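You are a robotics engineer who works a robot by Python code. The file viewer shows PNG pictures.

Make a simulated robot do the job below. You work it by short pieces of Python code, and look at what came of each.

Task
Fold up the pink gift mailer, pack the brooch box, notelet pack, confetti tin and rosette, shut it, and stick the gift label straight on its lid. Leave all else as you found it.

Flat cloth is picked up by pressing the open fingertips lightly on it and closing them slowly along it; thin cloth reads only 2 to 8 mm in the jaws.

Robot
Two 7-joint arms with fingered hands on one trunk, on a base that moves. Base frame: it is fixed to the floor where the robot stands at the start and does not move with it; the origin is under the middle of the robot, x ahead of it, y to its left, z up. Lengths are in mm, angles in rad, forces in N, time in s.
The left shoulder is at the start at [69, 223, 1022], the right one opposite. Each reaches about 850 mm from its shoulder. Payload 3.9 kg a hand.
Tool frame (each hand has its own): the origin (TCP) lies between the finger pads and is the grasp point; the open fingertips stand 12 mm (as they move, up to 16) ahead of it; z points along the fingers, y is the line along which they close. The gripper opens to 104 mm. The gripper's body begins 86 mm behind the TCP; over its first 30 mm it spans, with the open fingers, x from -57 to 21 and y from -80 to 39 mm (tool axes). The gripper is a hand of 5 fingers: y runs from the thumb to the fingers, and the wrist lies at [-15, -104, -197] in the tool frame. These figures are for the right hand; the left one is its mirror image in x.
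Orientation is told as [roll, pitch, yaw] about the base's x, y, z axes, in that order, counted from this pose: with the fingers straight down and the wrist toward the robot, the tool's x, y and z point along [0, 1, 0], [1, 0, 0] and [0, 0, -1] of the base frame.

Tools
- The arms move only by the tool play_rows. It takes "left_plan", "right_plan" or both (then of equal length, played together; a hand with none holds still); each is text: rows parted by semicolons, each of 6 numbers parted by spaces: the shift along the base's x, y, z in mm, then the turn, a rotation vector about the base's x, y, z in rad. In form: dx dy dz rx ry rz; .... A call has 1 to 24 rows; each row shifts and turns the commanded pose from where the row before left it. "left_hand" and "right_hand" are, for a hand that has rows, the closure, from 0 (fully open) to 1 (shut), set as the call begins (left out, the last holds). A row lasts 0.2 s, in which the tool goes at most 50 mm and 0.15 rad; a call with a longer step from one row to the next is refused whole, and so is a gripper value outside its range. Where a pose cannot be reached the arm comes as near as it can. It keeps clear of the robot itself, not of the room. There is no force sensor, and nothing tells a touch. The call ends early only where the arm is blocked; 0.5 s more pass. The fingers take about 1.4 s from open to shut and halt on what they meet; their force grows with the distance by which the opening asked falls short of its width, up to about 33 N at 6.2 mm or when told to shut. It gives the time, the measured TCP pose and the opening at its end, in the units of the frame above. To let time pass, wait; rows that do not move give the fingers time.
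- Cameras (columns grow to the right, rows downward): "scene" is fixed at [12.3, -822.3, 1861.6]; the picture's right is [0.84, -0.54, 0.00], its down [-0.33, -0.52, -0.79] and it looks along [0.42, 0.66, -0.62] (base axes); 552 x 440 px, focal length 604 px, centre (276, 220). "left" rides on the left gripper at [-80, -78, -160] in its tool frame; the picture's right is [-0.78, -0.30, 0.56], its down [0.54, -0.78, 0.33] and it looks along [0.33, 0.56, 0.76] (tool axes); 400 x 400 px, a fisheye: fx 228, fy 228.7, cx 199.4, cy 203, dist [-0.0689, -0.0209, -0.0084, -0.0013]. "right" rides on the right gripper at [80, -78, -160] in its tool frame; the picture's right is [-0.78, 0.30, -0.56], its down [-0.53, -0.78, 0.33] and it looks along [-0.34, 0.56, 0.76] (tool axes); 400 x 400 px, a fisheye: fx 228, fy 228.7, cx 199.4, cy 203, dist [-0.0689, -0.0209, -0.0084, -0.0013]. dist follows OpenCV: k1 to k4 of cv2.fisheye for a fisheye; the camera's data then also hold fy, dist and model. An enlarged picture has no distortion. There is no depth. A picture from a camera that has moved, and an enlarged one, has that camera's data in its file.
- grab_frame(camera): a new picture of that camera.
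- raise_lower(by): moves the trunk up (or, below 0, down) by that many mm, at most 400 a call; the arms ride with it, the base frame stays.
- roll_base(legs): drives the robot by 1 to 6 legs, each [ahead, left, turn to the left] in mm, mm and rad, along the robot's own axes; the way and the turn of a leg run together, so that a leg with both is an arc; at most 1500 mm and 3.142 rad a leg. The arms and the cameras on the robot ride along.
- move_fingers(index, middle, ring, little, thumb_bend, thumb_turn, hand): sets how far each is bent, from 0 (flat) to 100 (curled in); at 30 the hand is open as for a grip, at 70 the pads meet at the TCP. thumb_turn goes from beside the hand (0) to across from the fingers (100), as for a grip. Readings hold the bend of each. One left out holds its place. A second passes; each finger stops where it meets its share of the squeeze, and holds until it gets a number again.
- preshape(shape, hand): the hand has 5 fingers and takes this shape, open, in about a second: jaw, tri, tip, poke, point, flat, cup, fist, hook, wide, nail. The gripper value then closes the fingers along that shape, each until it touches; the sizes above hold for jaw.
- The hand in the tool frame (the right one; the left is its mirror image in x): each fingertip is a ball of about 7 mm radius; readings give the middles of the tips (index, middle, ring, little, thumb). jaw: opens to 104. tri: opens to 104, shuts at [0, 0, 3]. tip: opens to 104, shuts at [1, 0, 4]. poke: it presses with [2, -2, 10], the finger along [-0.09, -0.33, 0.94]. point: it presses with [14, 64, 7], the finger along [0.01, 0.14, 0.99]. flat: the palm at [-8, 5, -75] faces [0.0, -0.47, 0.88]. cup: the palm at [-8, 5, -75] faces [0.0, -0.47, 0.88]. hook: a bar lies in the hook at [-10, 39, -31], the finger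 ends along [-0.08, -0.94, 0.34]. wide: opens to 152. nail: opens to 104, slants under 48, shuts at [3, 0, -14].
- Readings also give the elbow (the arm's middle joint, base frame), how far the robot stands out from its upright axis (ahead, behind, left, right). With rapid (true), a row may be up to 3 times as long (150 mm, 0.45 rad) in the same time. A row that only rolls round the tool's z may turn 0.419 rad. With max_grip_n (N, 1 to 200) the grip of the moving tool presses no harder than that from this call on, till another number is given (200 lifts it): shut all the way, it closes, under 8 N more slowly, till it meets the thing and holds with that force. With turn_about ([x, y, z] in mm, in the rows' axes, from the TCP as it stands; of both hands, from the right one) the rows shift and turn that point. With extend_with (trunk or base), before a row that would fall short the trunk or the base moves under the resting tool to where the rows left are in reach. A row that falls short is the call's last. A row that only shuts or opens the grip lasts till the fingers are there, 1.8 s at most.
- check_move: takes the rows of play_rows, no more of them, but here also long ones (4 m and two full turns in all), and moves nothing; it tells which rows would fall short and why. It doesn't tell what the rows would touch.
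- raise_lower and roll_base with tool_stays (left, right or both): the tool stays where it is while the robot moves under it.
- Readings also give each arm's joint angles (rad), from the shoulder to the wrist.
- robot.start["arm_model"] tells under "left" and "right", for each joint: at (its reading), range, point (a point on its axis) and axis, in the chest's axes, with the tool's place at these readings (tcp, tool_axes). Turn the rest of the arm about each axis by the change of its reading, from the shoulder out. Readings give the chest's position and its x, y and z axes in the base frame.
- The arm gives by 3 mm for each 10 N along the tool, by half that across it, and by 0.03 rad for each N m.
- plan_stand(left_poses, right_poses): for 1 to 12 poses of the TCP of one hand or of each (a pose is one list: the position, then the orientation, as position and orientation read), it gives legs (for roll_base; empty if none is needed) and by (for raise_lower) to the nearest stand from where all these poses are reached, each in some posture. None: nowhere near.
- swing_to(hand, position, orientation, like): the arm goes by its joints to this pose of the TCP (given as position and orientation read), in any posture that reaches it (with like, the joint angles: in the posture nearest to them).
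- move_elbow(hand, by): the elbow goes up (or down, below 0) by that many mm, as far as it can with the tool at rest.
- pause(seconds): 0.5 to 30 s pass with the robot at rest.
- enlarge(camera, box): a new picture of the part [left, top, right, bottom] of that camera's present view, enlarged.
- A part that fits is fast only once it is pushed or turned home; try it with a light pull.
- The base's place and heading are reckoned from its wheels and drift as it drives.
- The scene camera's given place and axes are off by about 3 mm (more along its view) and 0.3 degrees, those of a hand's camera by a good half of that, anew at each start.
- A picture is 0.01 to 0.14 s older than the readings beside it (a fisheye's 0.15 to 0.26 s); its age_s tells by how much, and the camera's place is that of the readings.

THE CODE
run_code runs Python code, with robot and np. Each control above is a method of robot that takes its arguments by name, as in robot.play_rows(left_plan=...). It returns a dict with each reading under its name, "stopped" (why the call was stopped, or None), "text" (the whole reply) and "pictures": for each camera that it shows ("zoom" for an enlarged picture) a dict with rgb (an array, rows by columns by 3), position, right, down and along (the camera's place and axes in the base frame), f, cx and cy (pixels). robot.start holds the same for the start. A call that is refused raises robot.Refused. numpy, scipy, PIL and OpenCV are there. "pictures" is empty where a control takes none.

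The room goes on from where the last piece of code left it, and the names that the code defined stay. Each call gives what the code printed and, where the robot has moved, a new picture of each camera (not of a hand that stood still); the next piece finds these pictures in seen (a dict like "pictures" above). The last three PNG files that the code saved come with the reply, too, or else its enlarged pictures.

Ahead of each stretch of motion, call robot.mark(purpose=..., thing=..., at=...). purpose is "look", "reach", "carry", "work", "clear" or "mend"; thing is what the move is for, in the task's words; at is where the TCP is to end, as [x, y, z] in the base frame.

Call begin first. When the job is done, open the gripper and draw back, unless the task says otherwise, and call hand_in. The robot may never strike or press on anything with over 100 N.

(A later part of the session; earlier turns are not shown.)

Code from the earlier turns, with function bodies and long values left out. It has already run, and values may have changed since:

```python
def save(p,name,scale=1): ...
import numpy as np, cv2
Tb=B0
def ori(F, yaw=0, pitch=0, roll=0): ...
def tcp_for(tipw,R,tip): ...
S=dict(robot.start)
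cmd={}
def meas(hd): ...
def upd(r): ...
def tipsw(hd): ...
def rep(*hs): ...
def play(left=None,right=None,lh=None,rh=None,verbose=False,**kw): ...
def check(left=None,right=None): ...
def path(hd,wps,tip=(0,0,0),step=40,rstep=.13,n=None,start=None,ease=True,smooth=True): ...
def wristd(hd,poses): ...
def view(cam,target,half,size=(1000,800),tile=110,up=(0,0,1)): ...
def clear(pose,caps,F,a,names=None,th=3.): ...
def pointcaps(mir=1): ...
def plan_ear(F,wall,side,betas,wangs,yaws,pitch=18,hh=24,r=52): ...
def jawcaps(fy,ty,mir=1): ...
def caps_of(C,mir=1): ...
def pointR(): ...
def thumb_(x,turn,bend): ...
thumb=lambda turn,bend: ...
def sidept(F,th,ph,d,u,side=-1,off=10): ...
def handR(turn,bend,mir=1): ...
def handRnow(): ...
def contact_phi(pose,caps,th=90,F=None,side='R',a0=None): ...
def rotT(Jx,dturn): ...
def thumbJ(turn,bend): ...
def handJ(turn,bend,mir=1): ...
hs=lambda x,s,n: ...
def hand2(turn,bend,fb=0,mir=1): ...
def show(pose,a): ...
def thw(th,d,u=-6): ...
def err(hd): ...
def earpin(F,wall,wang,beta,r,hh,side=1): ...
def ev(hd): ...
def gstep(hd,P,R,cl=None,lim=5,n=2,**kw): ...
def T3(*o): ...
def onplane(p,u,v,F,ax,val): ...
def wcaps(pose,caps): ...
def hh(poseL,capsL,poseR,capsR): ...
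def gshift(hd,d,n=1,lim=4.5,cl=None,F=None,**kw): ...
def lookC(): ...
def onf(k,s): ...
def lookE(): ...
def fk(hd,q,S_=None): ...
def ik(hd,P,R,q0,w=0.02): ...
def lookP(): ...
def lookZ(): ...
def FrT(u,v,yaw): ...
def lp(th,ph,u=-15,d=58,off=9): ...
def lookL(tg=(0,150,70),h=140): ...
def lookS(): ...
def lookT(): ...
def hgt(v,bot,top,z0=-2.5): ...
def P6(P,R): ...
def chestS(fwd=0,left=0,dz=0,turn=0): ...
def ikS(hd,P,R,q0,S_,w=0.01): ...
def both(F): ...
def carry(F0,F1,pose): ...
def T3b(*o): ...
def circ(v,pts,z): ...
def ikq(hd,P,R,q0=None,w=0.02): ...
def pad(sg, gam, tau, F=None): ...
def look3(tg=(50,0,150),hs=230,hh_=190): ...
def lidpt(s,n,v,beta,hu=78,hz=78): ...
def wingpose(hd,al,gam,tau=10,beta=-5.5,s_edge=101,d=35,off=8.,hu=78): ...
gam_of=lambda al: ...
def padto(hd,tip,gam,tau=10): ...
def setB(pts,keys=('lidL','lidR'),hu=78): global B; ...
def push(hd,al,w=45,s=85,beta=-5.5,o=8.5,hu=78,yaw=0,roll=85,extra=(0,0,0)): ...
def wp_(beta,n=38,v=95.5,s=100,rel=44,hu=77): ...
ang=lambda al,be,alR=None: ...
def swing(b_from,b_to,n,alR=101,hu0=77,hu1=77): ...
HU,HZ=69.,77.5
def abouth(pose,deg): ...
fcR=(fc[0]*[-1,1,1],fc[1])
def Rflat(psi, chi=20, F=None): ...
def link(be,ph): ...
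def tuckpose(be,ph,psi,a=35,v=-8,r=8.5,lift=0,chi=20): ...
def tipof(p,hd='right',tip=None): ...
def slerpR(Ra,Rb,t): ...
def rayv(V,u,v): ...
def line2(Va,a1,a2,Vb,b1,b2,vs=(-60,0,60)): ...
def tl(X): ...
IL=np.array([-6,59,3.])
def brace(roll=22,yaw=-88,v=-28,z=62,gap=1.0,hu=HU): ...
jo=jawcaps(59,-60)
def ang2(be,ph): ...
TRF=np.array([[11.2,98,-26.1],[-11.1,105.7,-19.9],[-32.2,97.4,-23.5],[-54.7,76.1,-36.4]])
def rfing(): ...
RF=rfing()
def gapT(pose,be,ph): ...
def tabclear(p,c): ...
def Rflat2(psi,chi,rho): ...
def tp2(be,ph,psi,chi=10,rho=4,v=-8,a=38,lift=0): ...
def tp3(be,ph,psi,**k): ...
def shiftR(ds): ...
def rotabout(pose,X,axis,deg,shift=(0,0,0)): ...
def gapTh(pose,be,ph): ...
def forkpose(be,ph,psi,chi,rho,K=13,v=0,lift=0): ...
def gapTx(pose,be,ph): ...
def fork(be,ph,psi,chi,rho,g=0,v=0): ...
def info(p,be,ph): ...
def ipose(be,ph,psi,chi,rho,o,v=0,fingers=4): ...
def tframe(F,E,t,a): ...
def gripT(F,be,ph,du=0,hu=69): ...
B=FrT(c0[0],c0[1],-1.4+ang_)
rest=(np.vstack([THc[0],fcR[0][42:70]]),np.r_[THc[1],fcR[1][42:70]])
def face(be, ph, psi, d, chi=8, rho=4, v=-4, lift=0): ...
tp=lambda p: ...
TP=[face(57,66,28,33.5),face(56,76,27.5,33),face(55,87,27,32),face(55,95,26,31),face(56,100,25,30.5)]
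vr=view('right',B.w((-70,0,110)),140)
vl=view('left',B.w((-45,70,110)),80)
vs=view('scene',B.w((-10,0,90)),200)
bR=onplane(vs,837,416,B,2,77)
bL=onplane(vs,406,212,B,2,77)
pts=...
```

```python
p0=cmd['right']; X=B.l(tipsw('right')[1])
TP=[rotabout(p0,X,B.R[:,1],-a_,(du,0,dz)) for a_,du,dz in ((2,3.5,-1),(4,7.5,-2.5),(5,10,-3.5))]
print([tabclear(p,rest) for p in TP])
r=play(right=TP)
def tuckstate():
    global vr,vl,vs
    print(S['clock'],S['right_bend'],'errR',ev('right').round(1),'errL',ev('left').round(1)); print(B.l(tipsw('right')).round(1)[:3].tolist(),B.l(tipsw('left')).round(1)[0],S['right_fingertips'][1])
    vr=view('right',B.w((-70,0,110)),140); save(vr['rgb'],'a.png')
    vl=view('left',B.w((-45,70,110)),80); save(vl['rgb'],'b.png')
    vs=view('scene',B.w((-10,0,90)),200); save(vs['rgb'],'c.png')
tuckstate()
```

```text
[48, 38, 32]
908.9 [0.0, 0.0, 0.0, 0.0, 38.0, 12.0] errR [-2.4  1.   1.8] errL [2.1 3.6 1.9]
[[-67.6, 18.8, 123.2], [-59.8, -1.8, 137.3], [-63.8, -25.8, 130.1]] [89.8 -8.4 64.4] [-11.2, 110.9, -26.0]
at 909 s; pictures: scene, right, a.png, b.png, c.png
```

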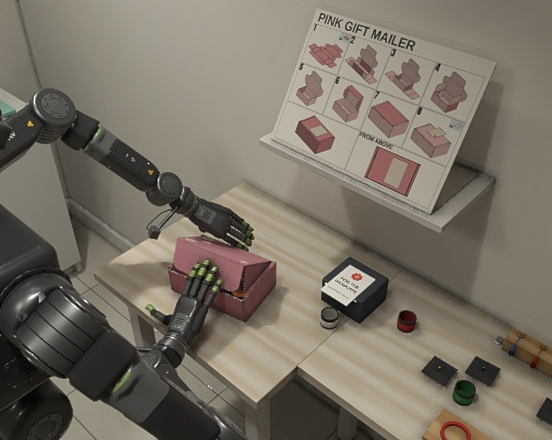

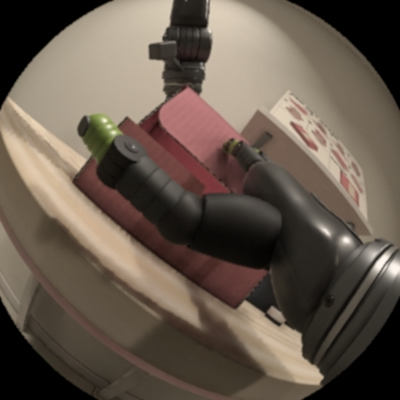

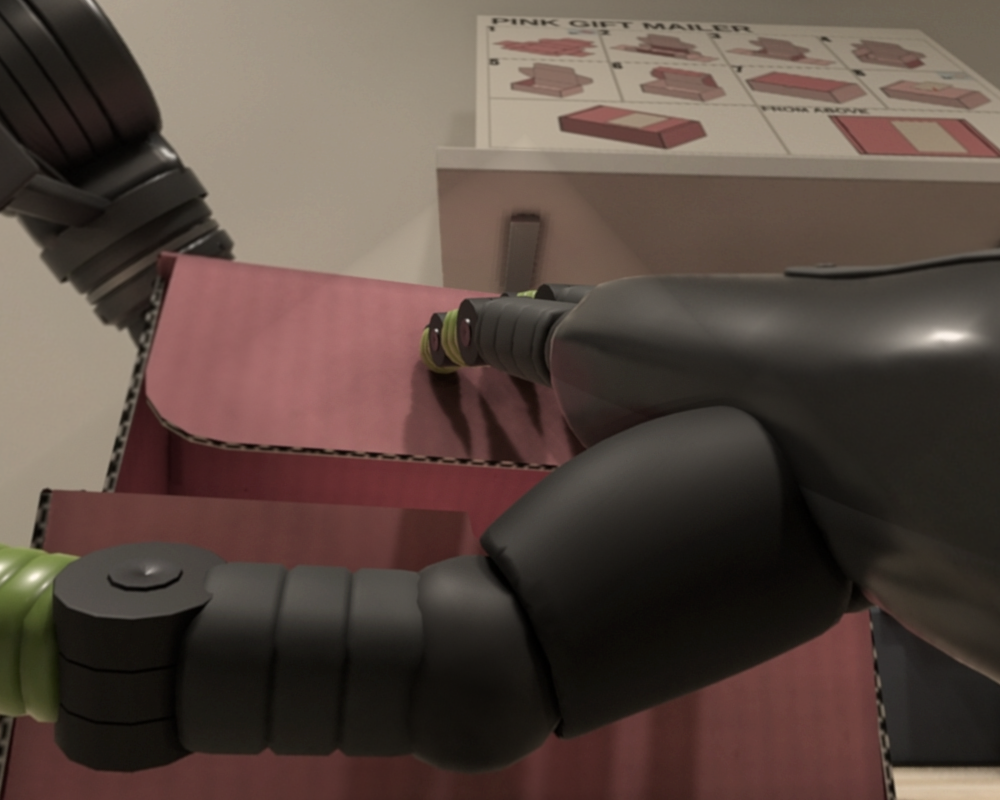

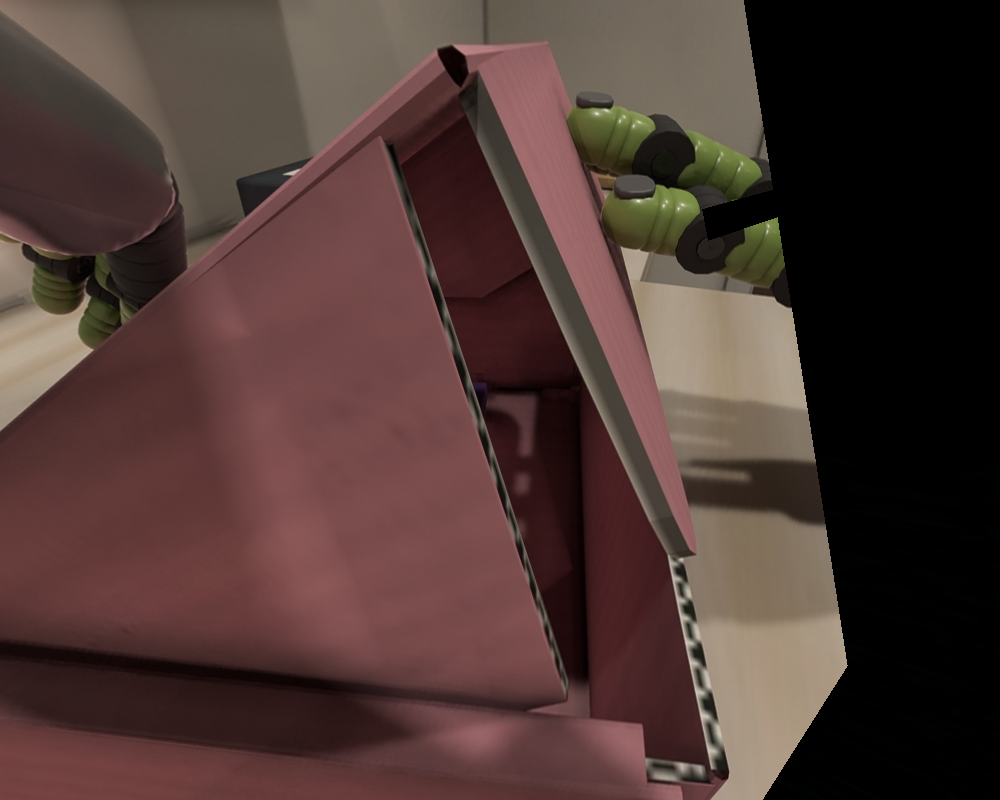

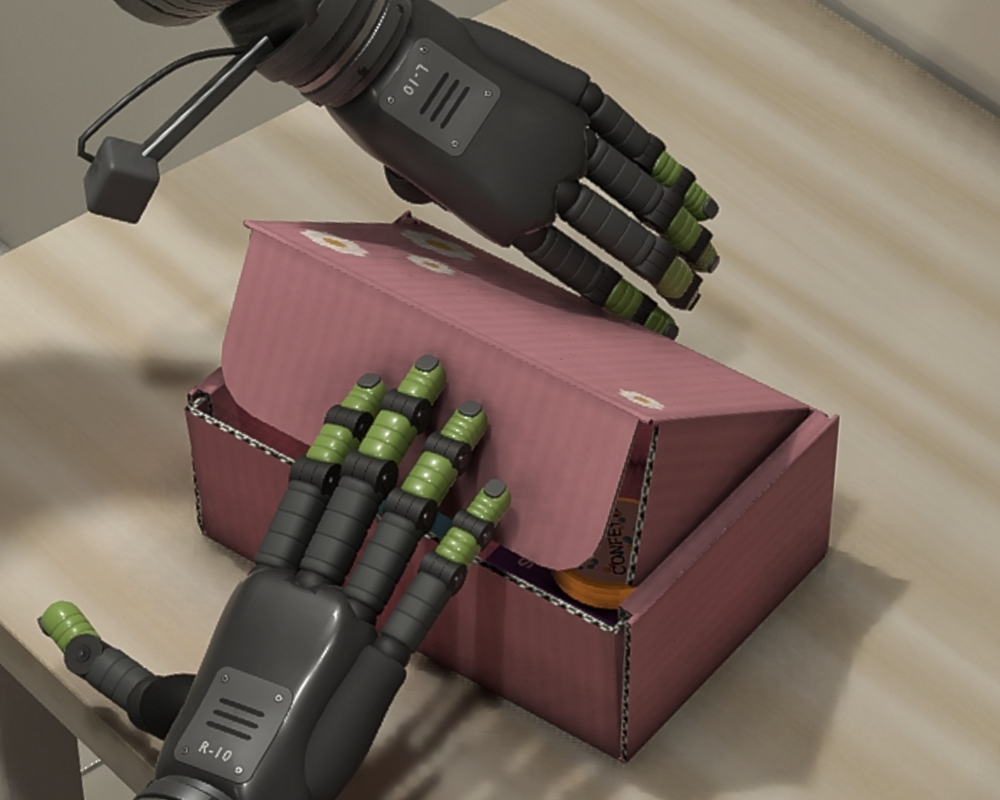

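```python
bR=onplane(vs,838,416,B,2,77); bL=onplane(vs,408,211,B,2,77); print('bR',bR,'bL',bL)
pts=dict(lidL=T3((vs,246,222),(vr,161,254),(vl,443,47)),lidR=T3((vs,652,422),(vl,547,42)),fL=T3((vs,188,409),(vr,55,492),(vl,718,776)))
for k,v in pts.items(): print(k,v)
print('fR',onplane(vs,616,631,B,2,77))
print(line2(vs,(248,416),(532,565),vr,(210,445),(540,466)))
print([onplane(vl,*p,B,1,93).round(1) for p in ((479,76),(675,515))])
```

```text
bR [  76.1 -105.8   77. ] bL [ 73.8 113.1  77. ]
lidL (array([-44.7,  98.3, 156.4]), array([0.9, 0.8, 0.7]))
lidR (array([-44.2, -96.7, 157.1]), array([0.3, 0.3]))
fL (array([-78.4, 106.2,  76.1]), array([0.3, 0.3, 0. ]))
fR [ -75.8 -105.    77. ]
[array([-77.2, -60. ,  90. ]), array([-77.4,  -0. ,  89.7]), array([-77.6,  60. ,  89.5])]
[array([-46. ,  93. , 155.2]), array([-68.5,  93. , 110.8])]
at 909 s; pictures: none, as the robot has not moved
```

```python
HU=71.
def arcpose(p0,X0,push,deg,pitch):
    X=np.array(X0,float)+[push[0],0,push[1]]; a=np.radians(deg); rel=X-[HU,X[1],HZ]
    Xn=np.array([HU+rel[0]*np.cos(a)-rel[2]*np.sin(a),X[1],HZ+rel[0]*np.sin(a)+rel[2]*np.cos(a)])
    return rotabout(p0,X0,B.R[:,1],pitch,Xn-X0)
pS=cmd['right']; XS=B.l(tipsw('right')[1])
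TP=[arcpose(pS,XS,(2.2,-1),0.3,0),arcpose(pS,XS,(4.2,-2),1.5,0),arcpose(pS,XS,(4.6,-2.2),3.5,1)]
print([tabclear(p,rest) for p in TP],[B.l(tp(p)).round(1).tolist() for p in TP])
robot.mark(purpose='work',thing='tuck flap and lid of the pink gift mailer',at=TP[-1][0].round().tolist())
r=play(right=TP)
tuckstate()
```

```text
[30, 26, 27] [[-51.0, -4.0, 125.4], [-50.2, -4.0, 121.7], [-51.8, -4.0, 116.9]]
910.4 [0.0, 0.0, 0.0, 0.0, 38.0, 12.0] errR [-0.8 -1.2  2.3] errL [2.1 3.3 1.9]
[[-67.9, 16.2, 114.4], [-59.2, -3.2, 130.0], [-62.3, -28.2, 120.9]] [89.5 -5.6 64.4] [-10.3, 112.2, -27.8]
at 931 s; pictures: scene, right, left, a.png, b.png, c.png
```

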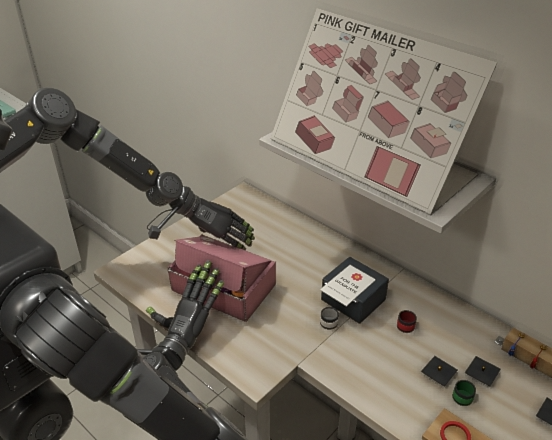

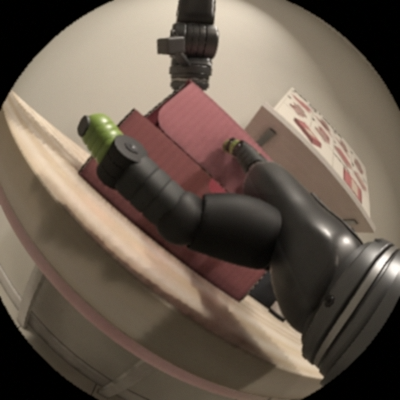

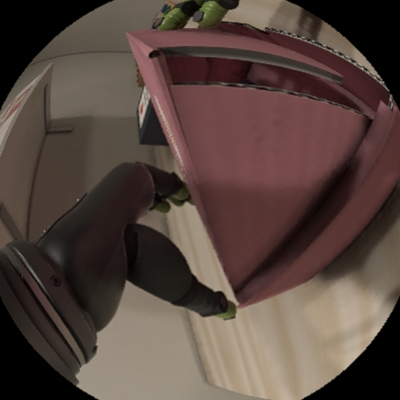

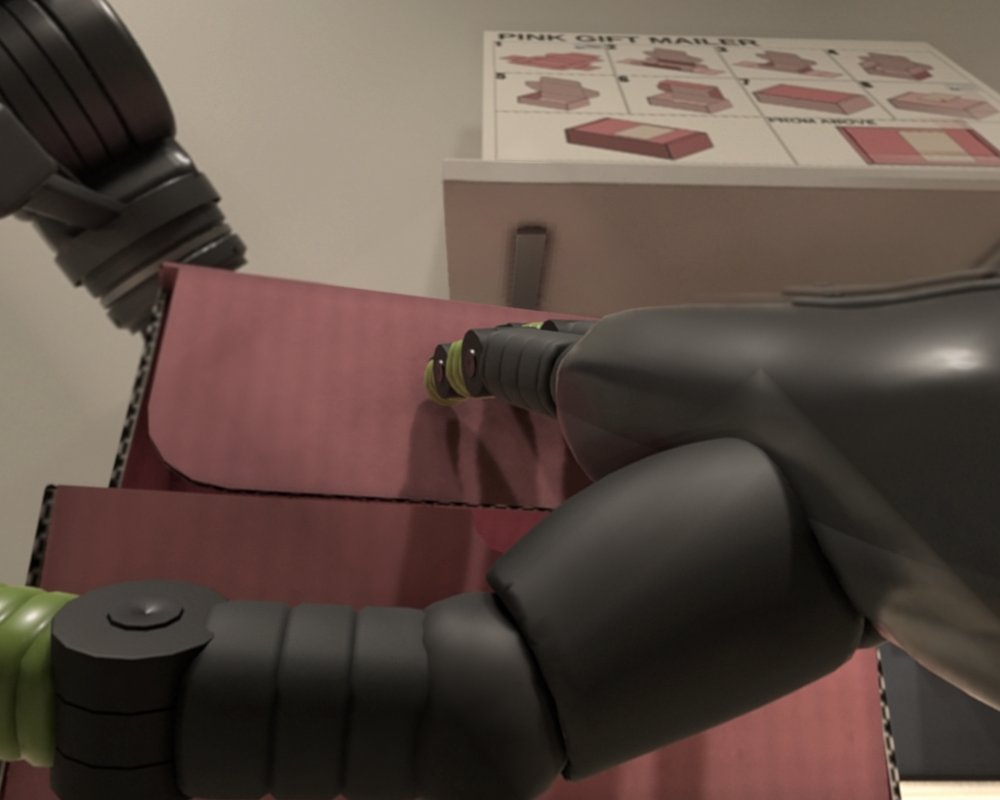

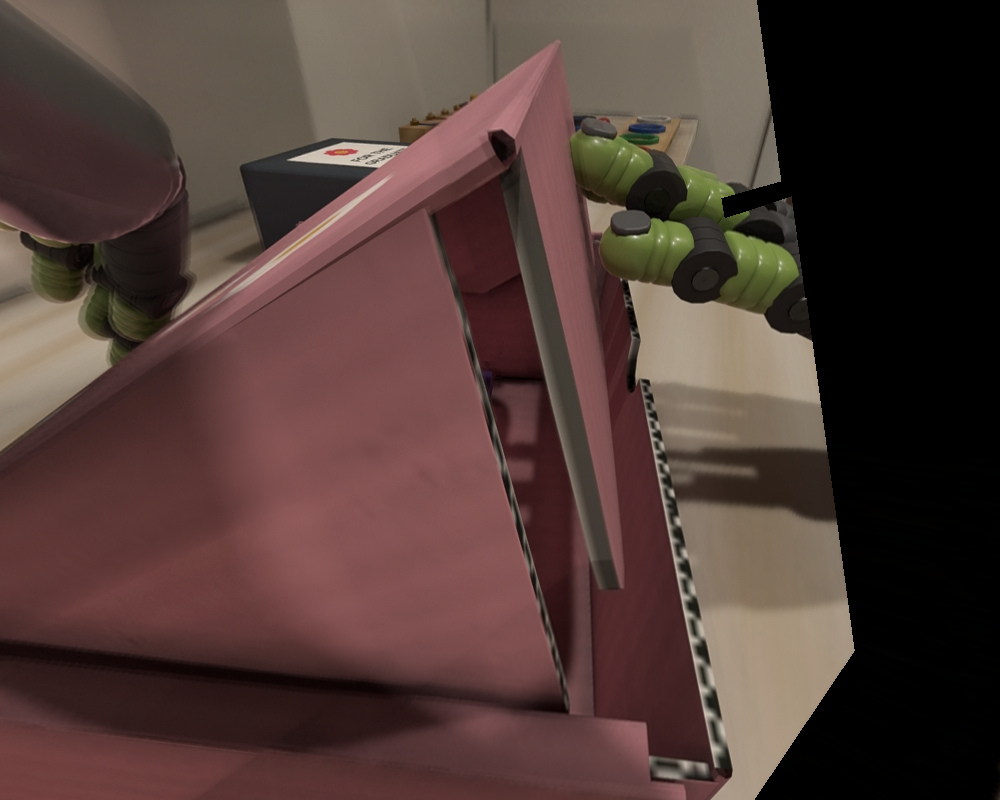

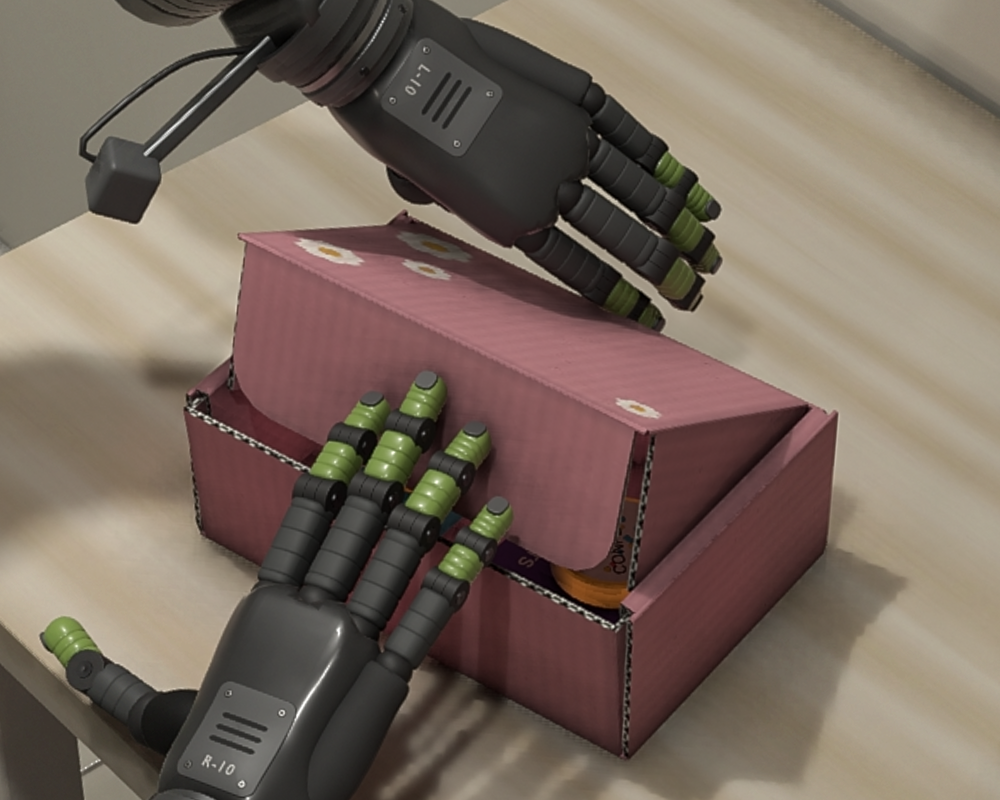

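```python
TP=[arcpose(pS,XS,(4.2,-2.2),6,3),arcpose(pS,XS,(3.6,-2.2),9.5,6),arcpose(pS,XS,(3.2,-2.2),13,9),arcpose(pS,XS,(3,-2.2),15,11)]
print([tabclear(p,rest) for p in TP],[B.l(tp(p)).round(1).tolist() for p in TP],[clear(p,RF,B,ang2(70,100),names=('front',))['front'] for p in TP])
r=play(right=TP)
print(S['clock'],S['right_bend'],'errR',ev('right').round(1),'errL',ev('left').round(1)); print(B.l(tipsw('right')).round(1).tolist(),B.l(tipsw('left')).round(1)[0],S['right_fingertips'][1])
pp=robot.enlarge(camera='scene',box=[150,215,300,335])['pictures']['zoom']; save(pp['rgb'],'a.png')
pq=robot.enlarge(camera='left',box=[170,0,400,170])['pictures']['zoom']; save(pq['rgb'],'b.png')
```

```text
[31, 31, 31, 32] [[-54.6, -4.0, 111.0], [-58.2, -4.0, 102.4], [-61.1, -4.0, 93.7], [-62.5, -4.0, 88.7]] [(15, 9), (9, 9), (3, 0), (-1, 0)]
934.0 [0.0, 0.0, 0.0, 0.0, 38.0, 12.0] errR [-3.  -0.2  3.5] errL [2.1 1.4 3.7]
[[-80.4, 17.6, 89.7], [-68.7, -1.3, 102.7], [-73.7, -27.2, 92.3], [-95.1, -52.1, 88.3], [-200.1, 90.8, 29.6]] [90.5 -1.7 64.1] [-9.8, 112.0, -26.9]
at 936 s; pictures: scene, right, a.png, b.png
```

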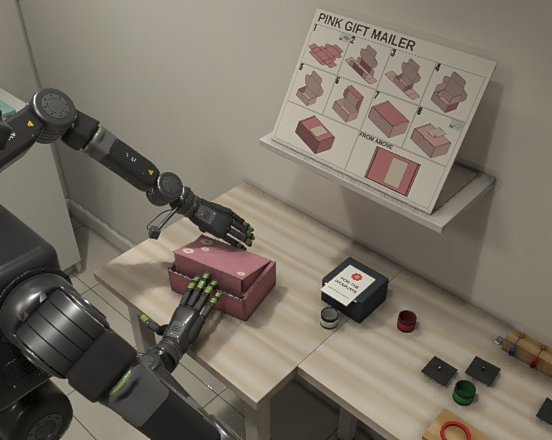

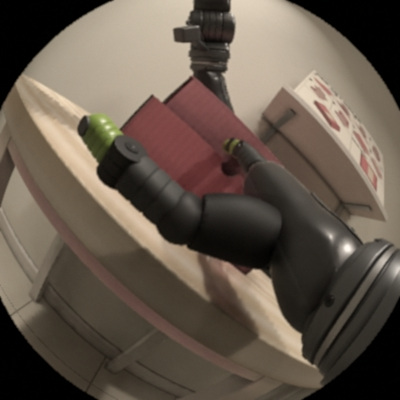

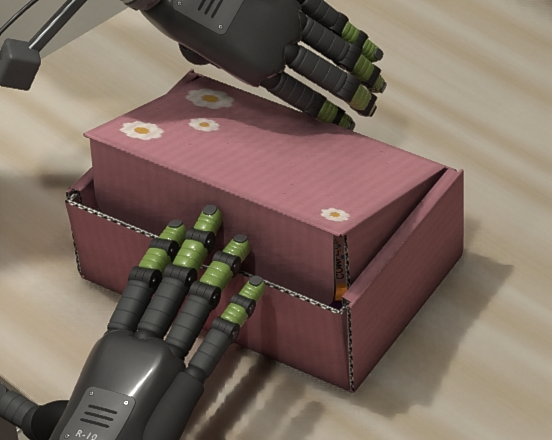

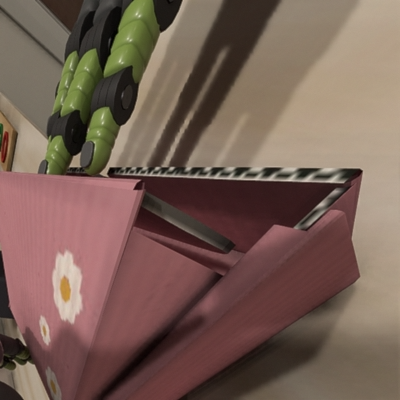

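```python
R0_=cmd['right'][1]; R1=Rflat2(4,12,3); R2=Rflat2(0,14,3)
wps=[(B.w((-76,-4,98)),R0_),(B.w((-79,-4,128)),slerpR(R0_,R1,.35)),(B.w((-60,-4,147)),slerpR(R0_,R1,.8)),(B.w((-35,-4,135)),R1)]
PR=path('right',wps,tip=TRF[1],step=15,rstep=.1)
PR2=path('right',[(B.w((-37,-4,118)),R1),(B.w((-42,-4,98)),slerpR(R1,R2,.6)),(B.w((-44,-4,84)),R2)],tip=TRF[1],step=10,start=PR[-1])
print([B.l(tp(p)).round(0).tolist() for p in PR+PR2]); print(B.l(PR2[-1][0]+TRF@PR2[-1][1].T).round(1),min(tabclear(p,rest) for p in PR+PR2),hh(meas('left'),jo,PR[-1],fcR))
if 'every row' in check(right=PR+PR2)['text']:
    robot.mark(purpose='work',thing='lid of the pink gift mailer',at=PR2[-1][0].round().tolist())
    r=play(right=PR+PR2)
    print(S['clock'],S['right_bend'],'errR',ev('right').round(1),'errL',ev('left').round(1)); print(B.l(tipsw('right')).round(1).tolist(),B.l(tipsw('left')).round(1)[0],S['right_fingertips'][1])
    pp=robot.enlarge(camera='scene',box=[150,215,300,335])['pictures']['zoom']; save(pp['rgb'],'a.png')
    pq=robot.enlarge(camera='left',box=[170,0,400,230])['pictures']['zoom']; save(pq['rgb'],'b.png')
```

```text
[[-70.0, -4.0, 92.0], [-77.0, -4.0, 102.0], [-79.0, -4.0, 118.0], [-78.0, -4.0, 132.0], [-68.0, -4.0, 144.0], [-55.0, -4.0, 147.0], [-42.0, -4.0, 141.0], [-35.0, -4.0, 135.0], [-35.0, -4.0, 131.0], [-36.0, -4.0, 122.0], [-38.0, -4.0, 114.0], [-40.0, -4.0, 105.0], [-42.0, -4.0, 97.0], [-44.0, -4.0, 88.0], [-44.0, -4.0, 84.0]]
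[[-58.8  15.4  84.8]
 [-44.   -4.   84. ]
 [-47.6 -26.7  84.5]
 [-66.3 -54.4  87.3]] 38 (69.2, 70, 21)
every row is in reach
right fingertips at the last pose, as now bent (base frame): [[427.0, 150.0, 868.0], [451.0, 142.0, 876.0], [457.0, 117.0, 868.0], [453.0, 84.0, 871.0], [275.0, 138.0, 855.0]]
941.1 [0.0, 0.0, 0.0, 0.0, 38.0, 12.0] errR [ 1.1 -0.7  0.3] errL [-0.7  2.6  0.2]
[[-58.5, 16.6, 86.6], [-42.5, -3.7, 86.4], [-46.6, -28.5, 87.1], [-65.8, -56.0, 88.6], [-198.6, 74.3, 72.2]] [87.6  1.8 60.6] [-10.2, 107.5, -21.2]
at 942 s; pictures: scene, right, a.png, b.png
```

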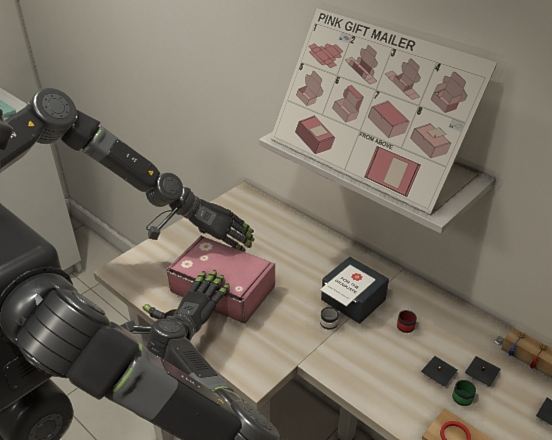

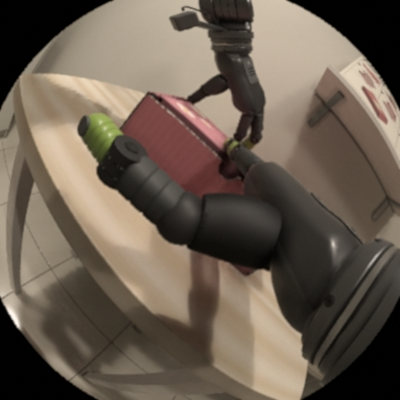

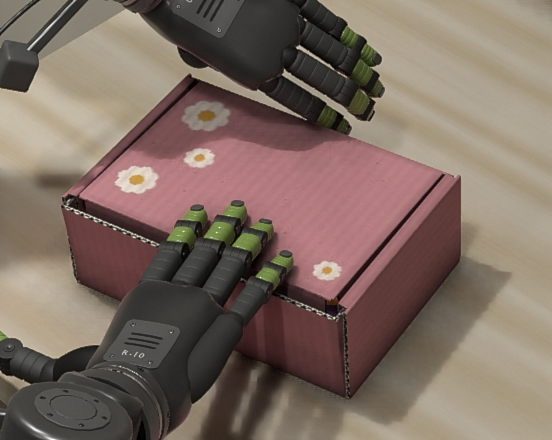

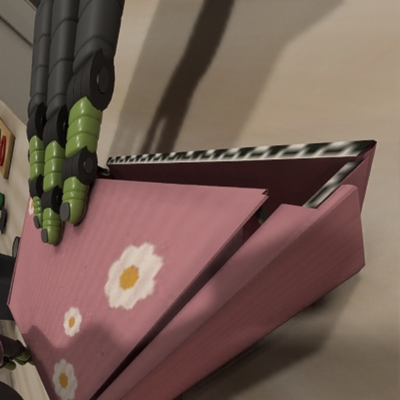

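```python
r=play(right=shiftR([(0,-2.5),(0,-2.5)]))
print(S['clock'],S['right_bend'],'errR',ev('right').round(1),'errL',ev('left').round(1)); print(B.l(tipsw('right')).round(1).tolist(),S['right_fingertips'][1])
vr=view('right',B.w((-70,0,70)),150); save(vr['rgb'],'a.png')
vl=view('left',B.w((-20,60,75)),120); save(vl['rgb'],'b.png')
vs=view('scene',B.w((0,0,60)),170); save(vs['rgb'],'c.png')
```

```text
945.3 [0.0, 0.0, 0.0, 0.0, 38.0, 12.0] errR [ 0.5 -1.3  0.3] errL [-0.6  2.8  0.2]
[[-58.5, 15.0, 81.6], [-42.4, -5.7, 81.9], [-47.4, -29.4, 82.2], [-66.6, -56.9, 83.5], [-199.3, 73.7, 67.5]] [-11.5, 108.1, -21.2]
at 970 s; pictures: scene, right, a.png, b.png, c.png
```

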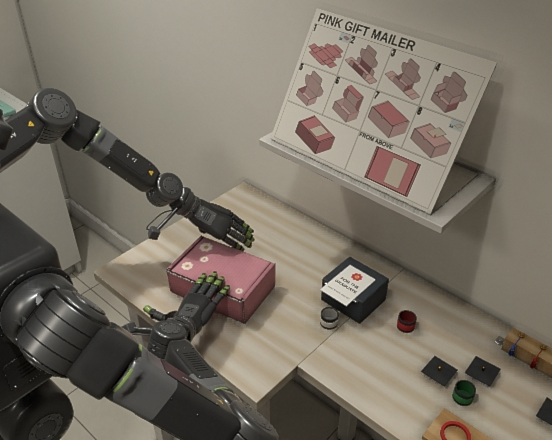

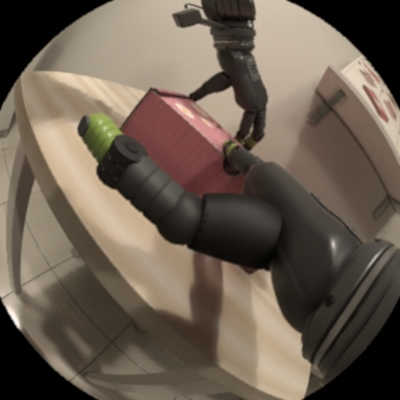

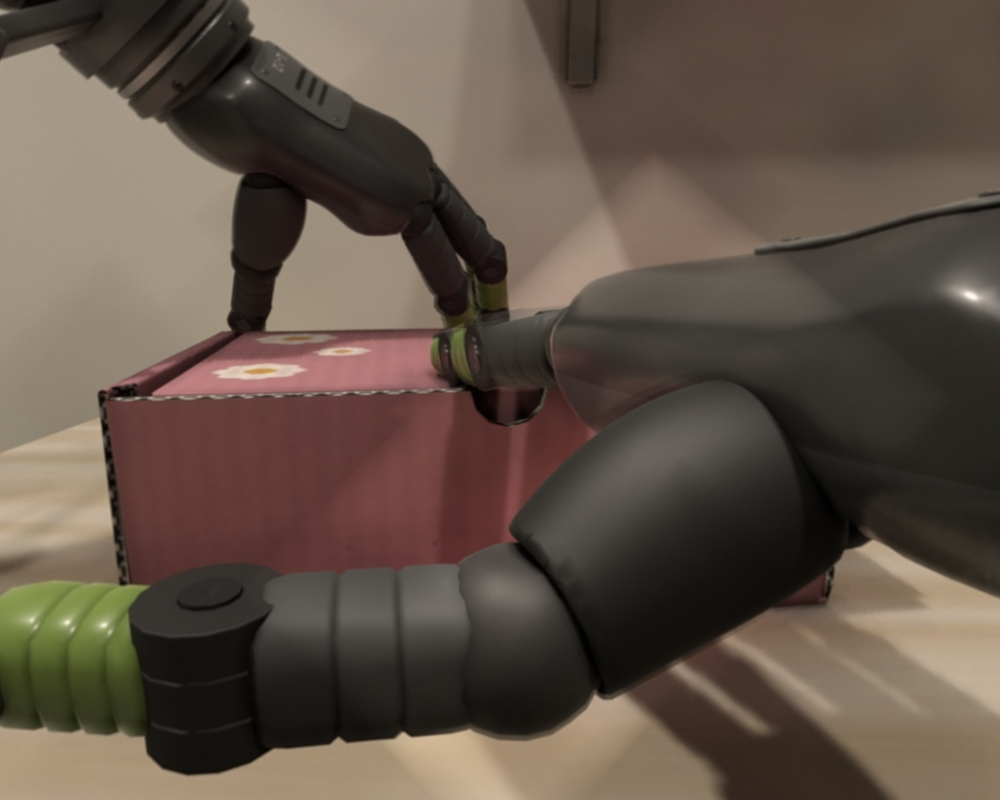

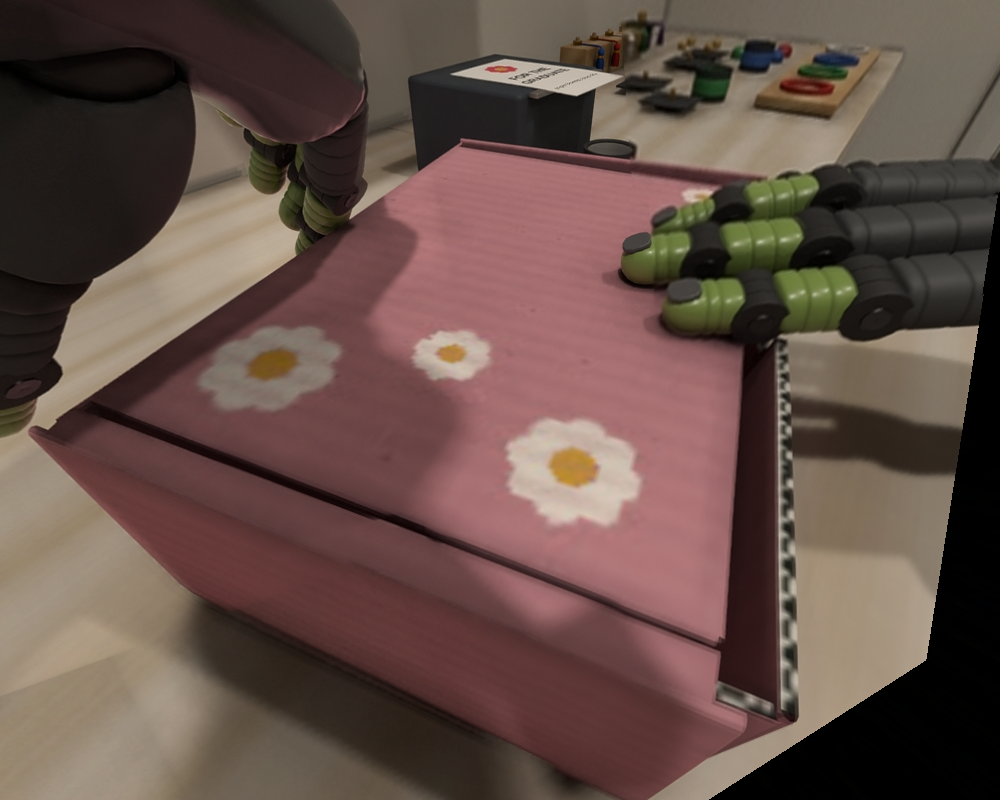

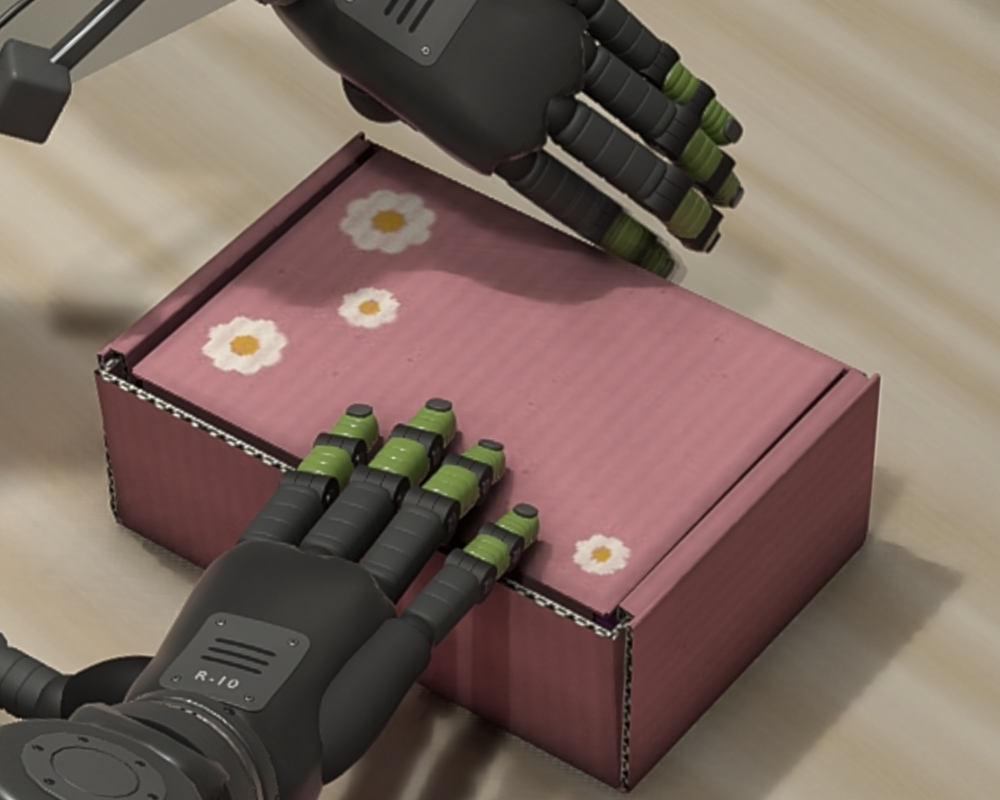

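```python
va=view('scene',Tb.w((190,-245,55)),110); save(va['rgb'],'a.png')
vb=view('left',Tb.w((190,-245,55)),110); save(vb['rgb'],'b.png')
pq=robot.enlarge(camera='scene',box=[355,135,435,205])['pictures']['zoom']; save(pq['rgb'],'c.png')
```

```text
at 977 s; pictures: a.png, b.png, c.png
```

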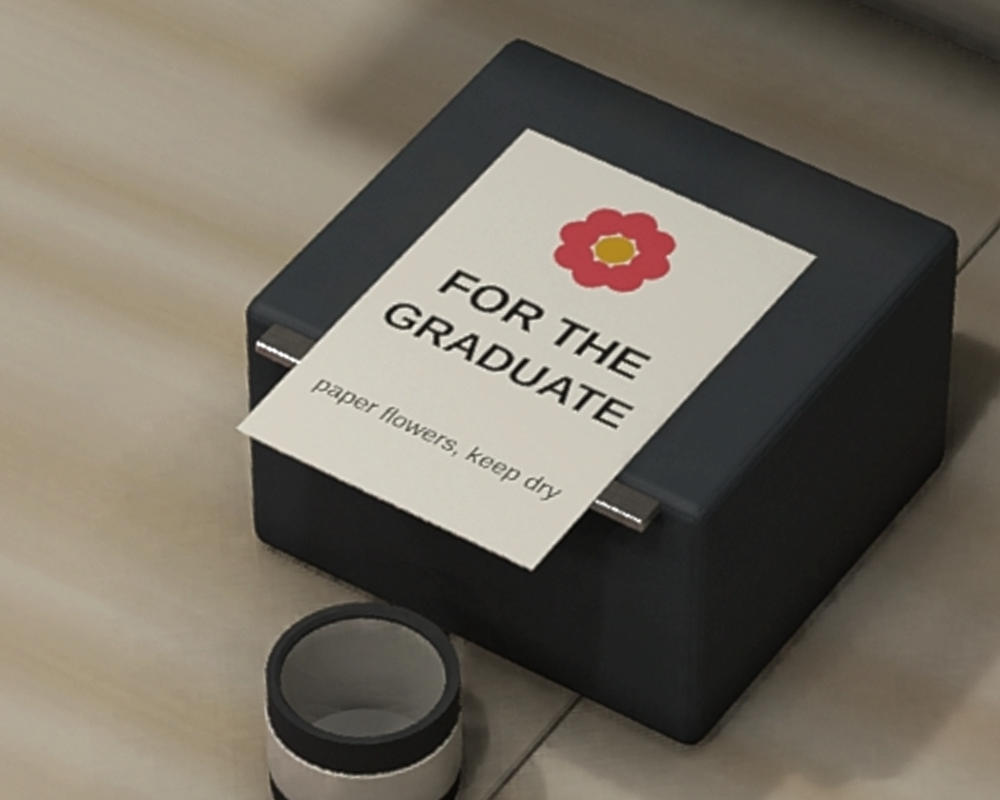

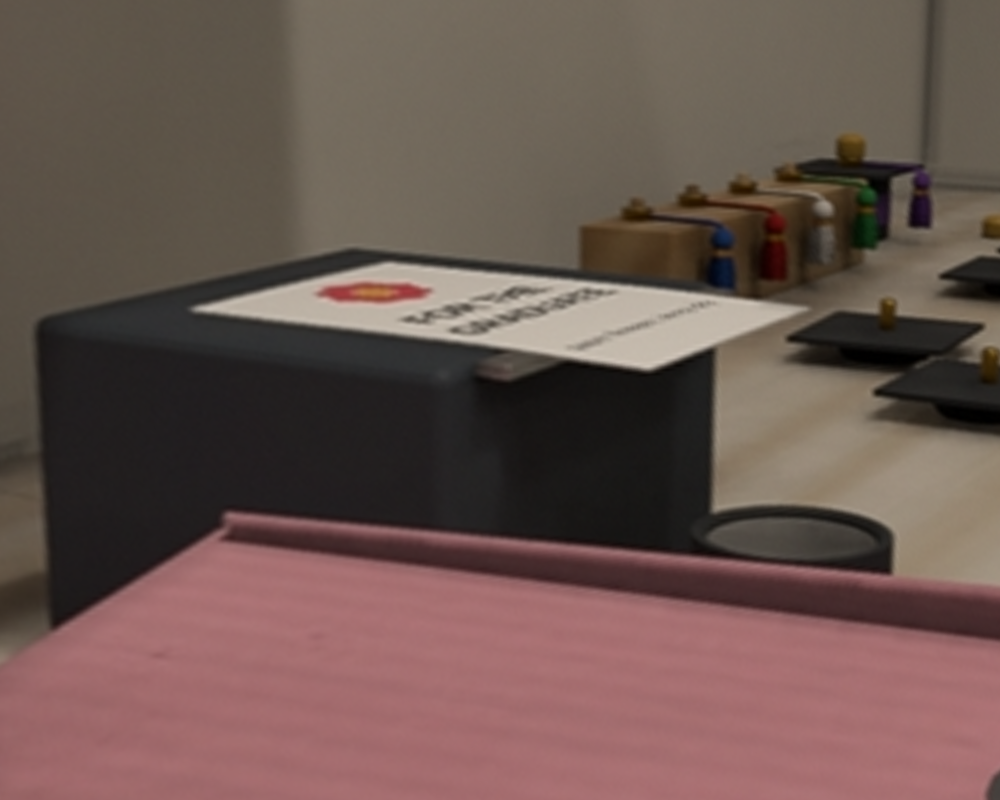

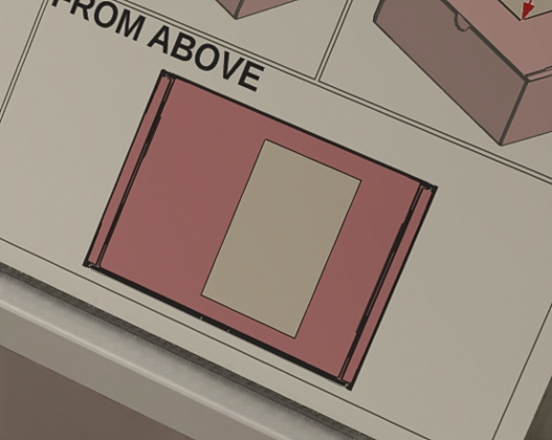

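```python
Hh=cv2.getPerspectiveTransform(np.float32([[162,70],[437,187],[351,390],[83,264]]),np.float32([[72,109],[72,-109],[-73,-109],[-73,109]]))
lab=cv2.perspectiveTransform(np.float32([[[266,140],[362,180],[297,338],[202,295]]]),Hh)[0]; print(lab.round(1),lab.mean(0))
LC=dict(nl=T3b((va,237,430),(vb,644,371)),nr=T3b((va,531,570),(vb,810,308)),fl=T3b((va,528,128),(vb,189,307)),fr=T3b((va,817,257),(vb,392,262)))
for k,v in LC.items(): print(k,v)
print('bar',T3b((va,257,345),(vb,508,377)),'disp corners',T3b((va,247,305),(vb,440,373)),T3b((va,517,40),(vb,40,325)))
print('cup',T3b((va,363,672),(vb,792,530)))
pts=dict(bL=T3((vs,361,133),(vl,32,428)),bR=T3((vs,879,375),(vl,461,141)),lidL=T3((vs,133,373),(vl,723,640)),fL=T3((vs,97,372),(vl,793,716),(vr,111,399)),sLf=T3((vs,100,356),(vr,101,391),(vl,745,718)),f1=T3((vs,244,345),(vl,572,466),(vr,262,371)),f2=T3((vs,388,221),(vl,272,364),(vr,297,339)),f3=T3((vs,369,307),(vl,451,353),(vr,342,351)),f4=T3((vs,601,555),(vl,702,196)))
for k,v in pts.items(): print(k,v)
print('lidR',onplane(vs,608,613,B,2,75),'hingeR',onplane(vs,847,370,B,2,76),'hingeL',onplane(vs,375,147,B,2,76),'fR',onplane(vs,614,636,B,2,76))
```

```text
[[ 56.1  16.6]
 [ 56.9 -58.6]
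 [-56.8 -59.5]
 [-57.5  16.5]] [ -0.3 -21.2]
nl (array([ 136.8, -212.4,   73. ]), array([0.7, 0.7]))
nr (array([ 135.7, -288.6,   73.7]), array([0.5, 0.5]))
fl (array([ 250.2, -213. ,   74.7]), array([0.4, 0.4]))
fr (array([ 249.3, -289.6,   74.6]), array([0., 0.]))
bar (array([ 160.9, -200.7,   71.8]), array([0.1, 0.1])) disp corners (array([ 170.1, -191.7,   72.7]), array([0.6, 0.6])) (array([ 276.2, -192.9,   71.6]), array([0.1, 0.1]))
cup (array([ 123.2, -253.8,   33.1]), array([0.5, 0.5]))
bL (array([ 65.8, 111.2,  79.9]), array([0.5, 0.5]))
bR (array([  71.1, -105.9,   77.4]), array([0.2, 0.2]))
lidL (array([-75. ,  97.5,  74.2]), array([0.9, 0.9]))
fL (array([-84.2, 105.2,  76.4]), array([1.1, 0.4, 0.8]))
sLf (array([-78. , 109.1,  77.4]), array([1.1, 0.3, 1.1]))
f1 (array([-43. ,  74.3,  76.3]), array([1.6, 1.1, 1. ]))
f2 (array([35.1, 73.5, 77.9]), array([1.4, 1. , 1.5]))
f3 (array([-3.6, 51.7, 77.3]), array([1.2, 1. , 1. ]))
f4 (array([-51.6, -80.4,  76.4]), array([1.3, 1.3]))
lidR [-72.  -96.9  75. ] hingeR [ 68.2 -95.   76. ] hingeL [ 65.6 104.9  76. ] fR [ -79.9 -104.9   76. ]
at 977 s; pictures: none, as the robot has not moved
```

```python
c0=Tb.l(B.w((-3.2,1.5,0))); yB=12.365+1.1; B=FrT(c0[0],c0[1],yB); print(c0,yB)
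for k,v in pts.items(): pass
Rp=ori(Tb,0,-65,0); Pp=Tb.w((146,-249,74))
R0_=cmd['right'][1]; P0_=cmd['right'][0]; print(Tb.l(P0_),B.l(P0_))
via=(Tb.w((-25,-190,135)),slerpR(R0_,Rp,.6))
PRa=path('right',[(P0_+[0,0,32]-8*B.R[:,0],R0_),(Tb.w((-85,-105,105)),slerpR(R0_,Rp,.25)),via],step=40)
pre=(Tb.w((88,-249,96)),Rp)
PRb=path('right',[(Tb.w((40,-238,118)),Rp),pre],start=via,step=35)
def boxgap(p,c):
    X=B.l(p[0]+c[0]@p[1].T); d=np.linalg.norm(np.maximum(np.abs(X-[-5,0,38])-[78,109,41],0),axis=1)-c[1]; return round(float(d.min())),int(d.argmin())//7
allR=(np.vstack([RF[0],rest[0]]),np.r_[RF[1],rest[1]]); joR=jawcaps(59,-60,-1); jmR=jawcaps(22,-23,-1)
print([(boxgap(p,allR)[0],tabclear(p,allR)) for p in PRa]); print('tri',boxgap(via,joR),tabclear(via,joR)); print([(boxgap(p,joR),tabclear(p,joR)) for p in PRb]); print(wristd('right',PRa+PRb+[(Pp,Rp)]),boxgap((Pp,Rp),jmR),tabclear((Pp,Rp),jmR))
def pinL(u,v,z,roll=30,pitch=6): 
    R=ori(B,-92,pitch,roll); return tcp_for(B.w((u,v,z)),R,IL),R
pHL=pinL(66,-15,128); P0L,R0L=cmd['left']
PLa=path('left',[(P0L+B.R@np.array([6,0,35.]),R0L),pHL],step=22)
print([boxgap(p,jo) for p in PLa],B.l(pinL(50,-21,84)[0]+pinL(50,-21,84)[1]@np.array([0,-60,2])),wristd('left',PLa))
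check(right=PRa+PRb+[(Pp,Rp)],left=PLa)
```

```text
[32.7 12.6  1. ] 13.465
[-85.4 -32.3  13.4] [-125.3  -16.1   12.4]
[(13, 86), (48, 116), (79, 139), (102, 152), (120, 155), (115, 150), (108, 145)]
tri (86, 0) 81
[((92, 0), 77), ((107, 0), 67), ((103, 13), 56), ((77, 13), 43), ((65, 13), 34)]
[357, 330, 309, 301, 307, 324, 337, 354, 391, 432, 463, 480, 536] (33, 13) 20
[(6, 2), (20, 2), (29, 2), (37, 2), (42, 2)] [52.6 97.2 98.6] [513, 508, 498, 481, 471]
every row is in reach
left fingertips at the last pose, as now bent (base frame): [[543.0, 193.0, 911.0], [560.0, 191.0, 918.0], [572.0, 196.0, 930.0], [575.0, 197.0, 954.0], [492.0, 288.0, 926.0]]
right fingertips at the last pose, as now bent (base frame): [[675.0, -42.0, 956.0], [690.0, -62.0, 962.0], [688.0, -86.0, 955.0], [674.0, -113.0, 940.0], [563.0, 22.0, 875.0]]
at 979 s; pictures: scene
```

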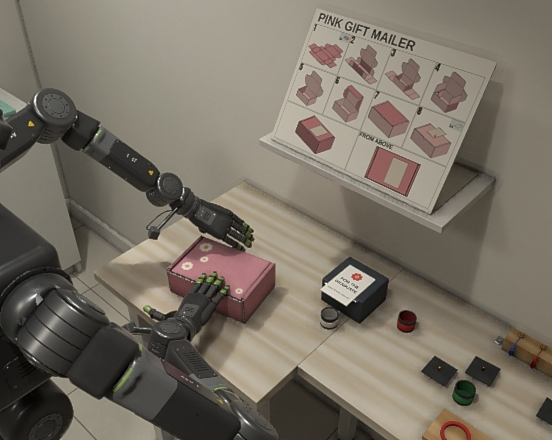

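```python
via=(Tb.w((-15,-195,112)),slerpR(R0_,Rp,.7))
PRa=path('right',[(P0_+[0,0,26]-5*B.R[:,0],R0_),(Tb.w((-72,-100,85)),slerpR(R0_,Rp,.3)),via],step=36)
print([(boxgap(p,allR)[0],tabclear(p,allR)) for p in PRa],boxgap(via,joR),tabclear(via,joR))
robot.mark(purpose='reach',thing='gift label',at=Pp.round().tolist())
r=play(right=PRa,left=PLa)
r=upd(robot.preshape(shape='tri',hand='right')); print(S['clock'],S['right_bend'],S['right_fingertips'])
rep('left','right')
vr=view('right',Tb.w((180,-250,70)),130); save(vr['rgb'],'a.png')
vl=view('left',B.w((0,0,75)),150); save(vl['rgb'],'b.png')
vs=view('scene',B.w((0,0,60)),170); save(vs['rgb'],'c.png')
```

```text
[(10, 83), (38, 104), (62, 119), (80, 127), (92, 127), (94, 123), (86, 116), (81, 111)] (84, 0) 56
983.4 [30.0, 27.0, 91.0, 91.0, 32.0, 91.0] [[9.6, 59.1, 3.5], [-8.3, 64.0, 3.6], [-25.1, -7.0, -49.2], [-38.5, -9.0, -54.3], [9.8, -59.5, 1.3]]
left TCP(T) [ 88.8  72.4 139.8] err [-0.6  1.7 -0.1] rot mrad [2.7 2.8 2.3] gap 98.4 q [2.0, 0.23, -2.57, 1.61, 0.75, -0.16, 0.71] elbow [-164.   290.9  546.5]
    tips(T) [[99.3, 15.6, 129.1], [114.7, 18.6, 136.3], [127.4, 20.7, 147.6], [130.1, 21.3, 171.5], [74.3, 130.5, 144.5]] bend [30.0, 30.0, 30.0, 30.0, 34.0, 97.0]
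right TCP(T) [ -13.3 -198.3  111.3] err [ 1.7 -3.3 -0.7] rot mrad [-2.8  1.5  1. ] gap 102.2 q [0.44, 0.99, -1.25, 2.03, 2.05, 0.99, -1.23] elbow [-377.6 -477.9  252.5]
    tips(T) [[22.5, -181.5, 156.4], [27.8, -198.7, 161.2], [-53.6, -227.9, 135.9], [-57.0, -241.8, 138.0], [-48.1, -195.6, 62.1]] bend [30.0, 27.0, 91.0, 91.0, 32.0, 91.0]
at 983 s; pictures: scene, right, left, a.png, b.png, c.png
```

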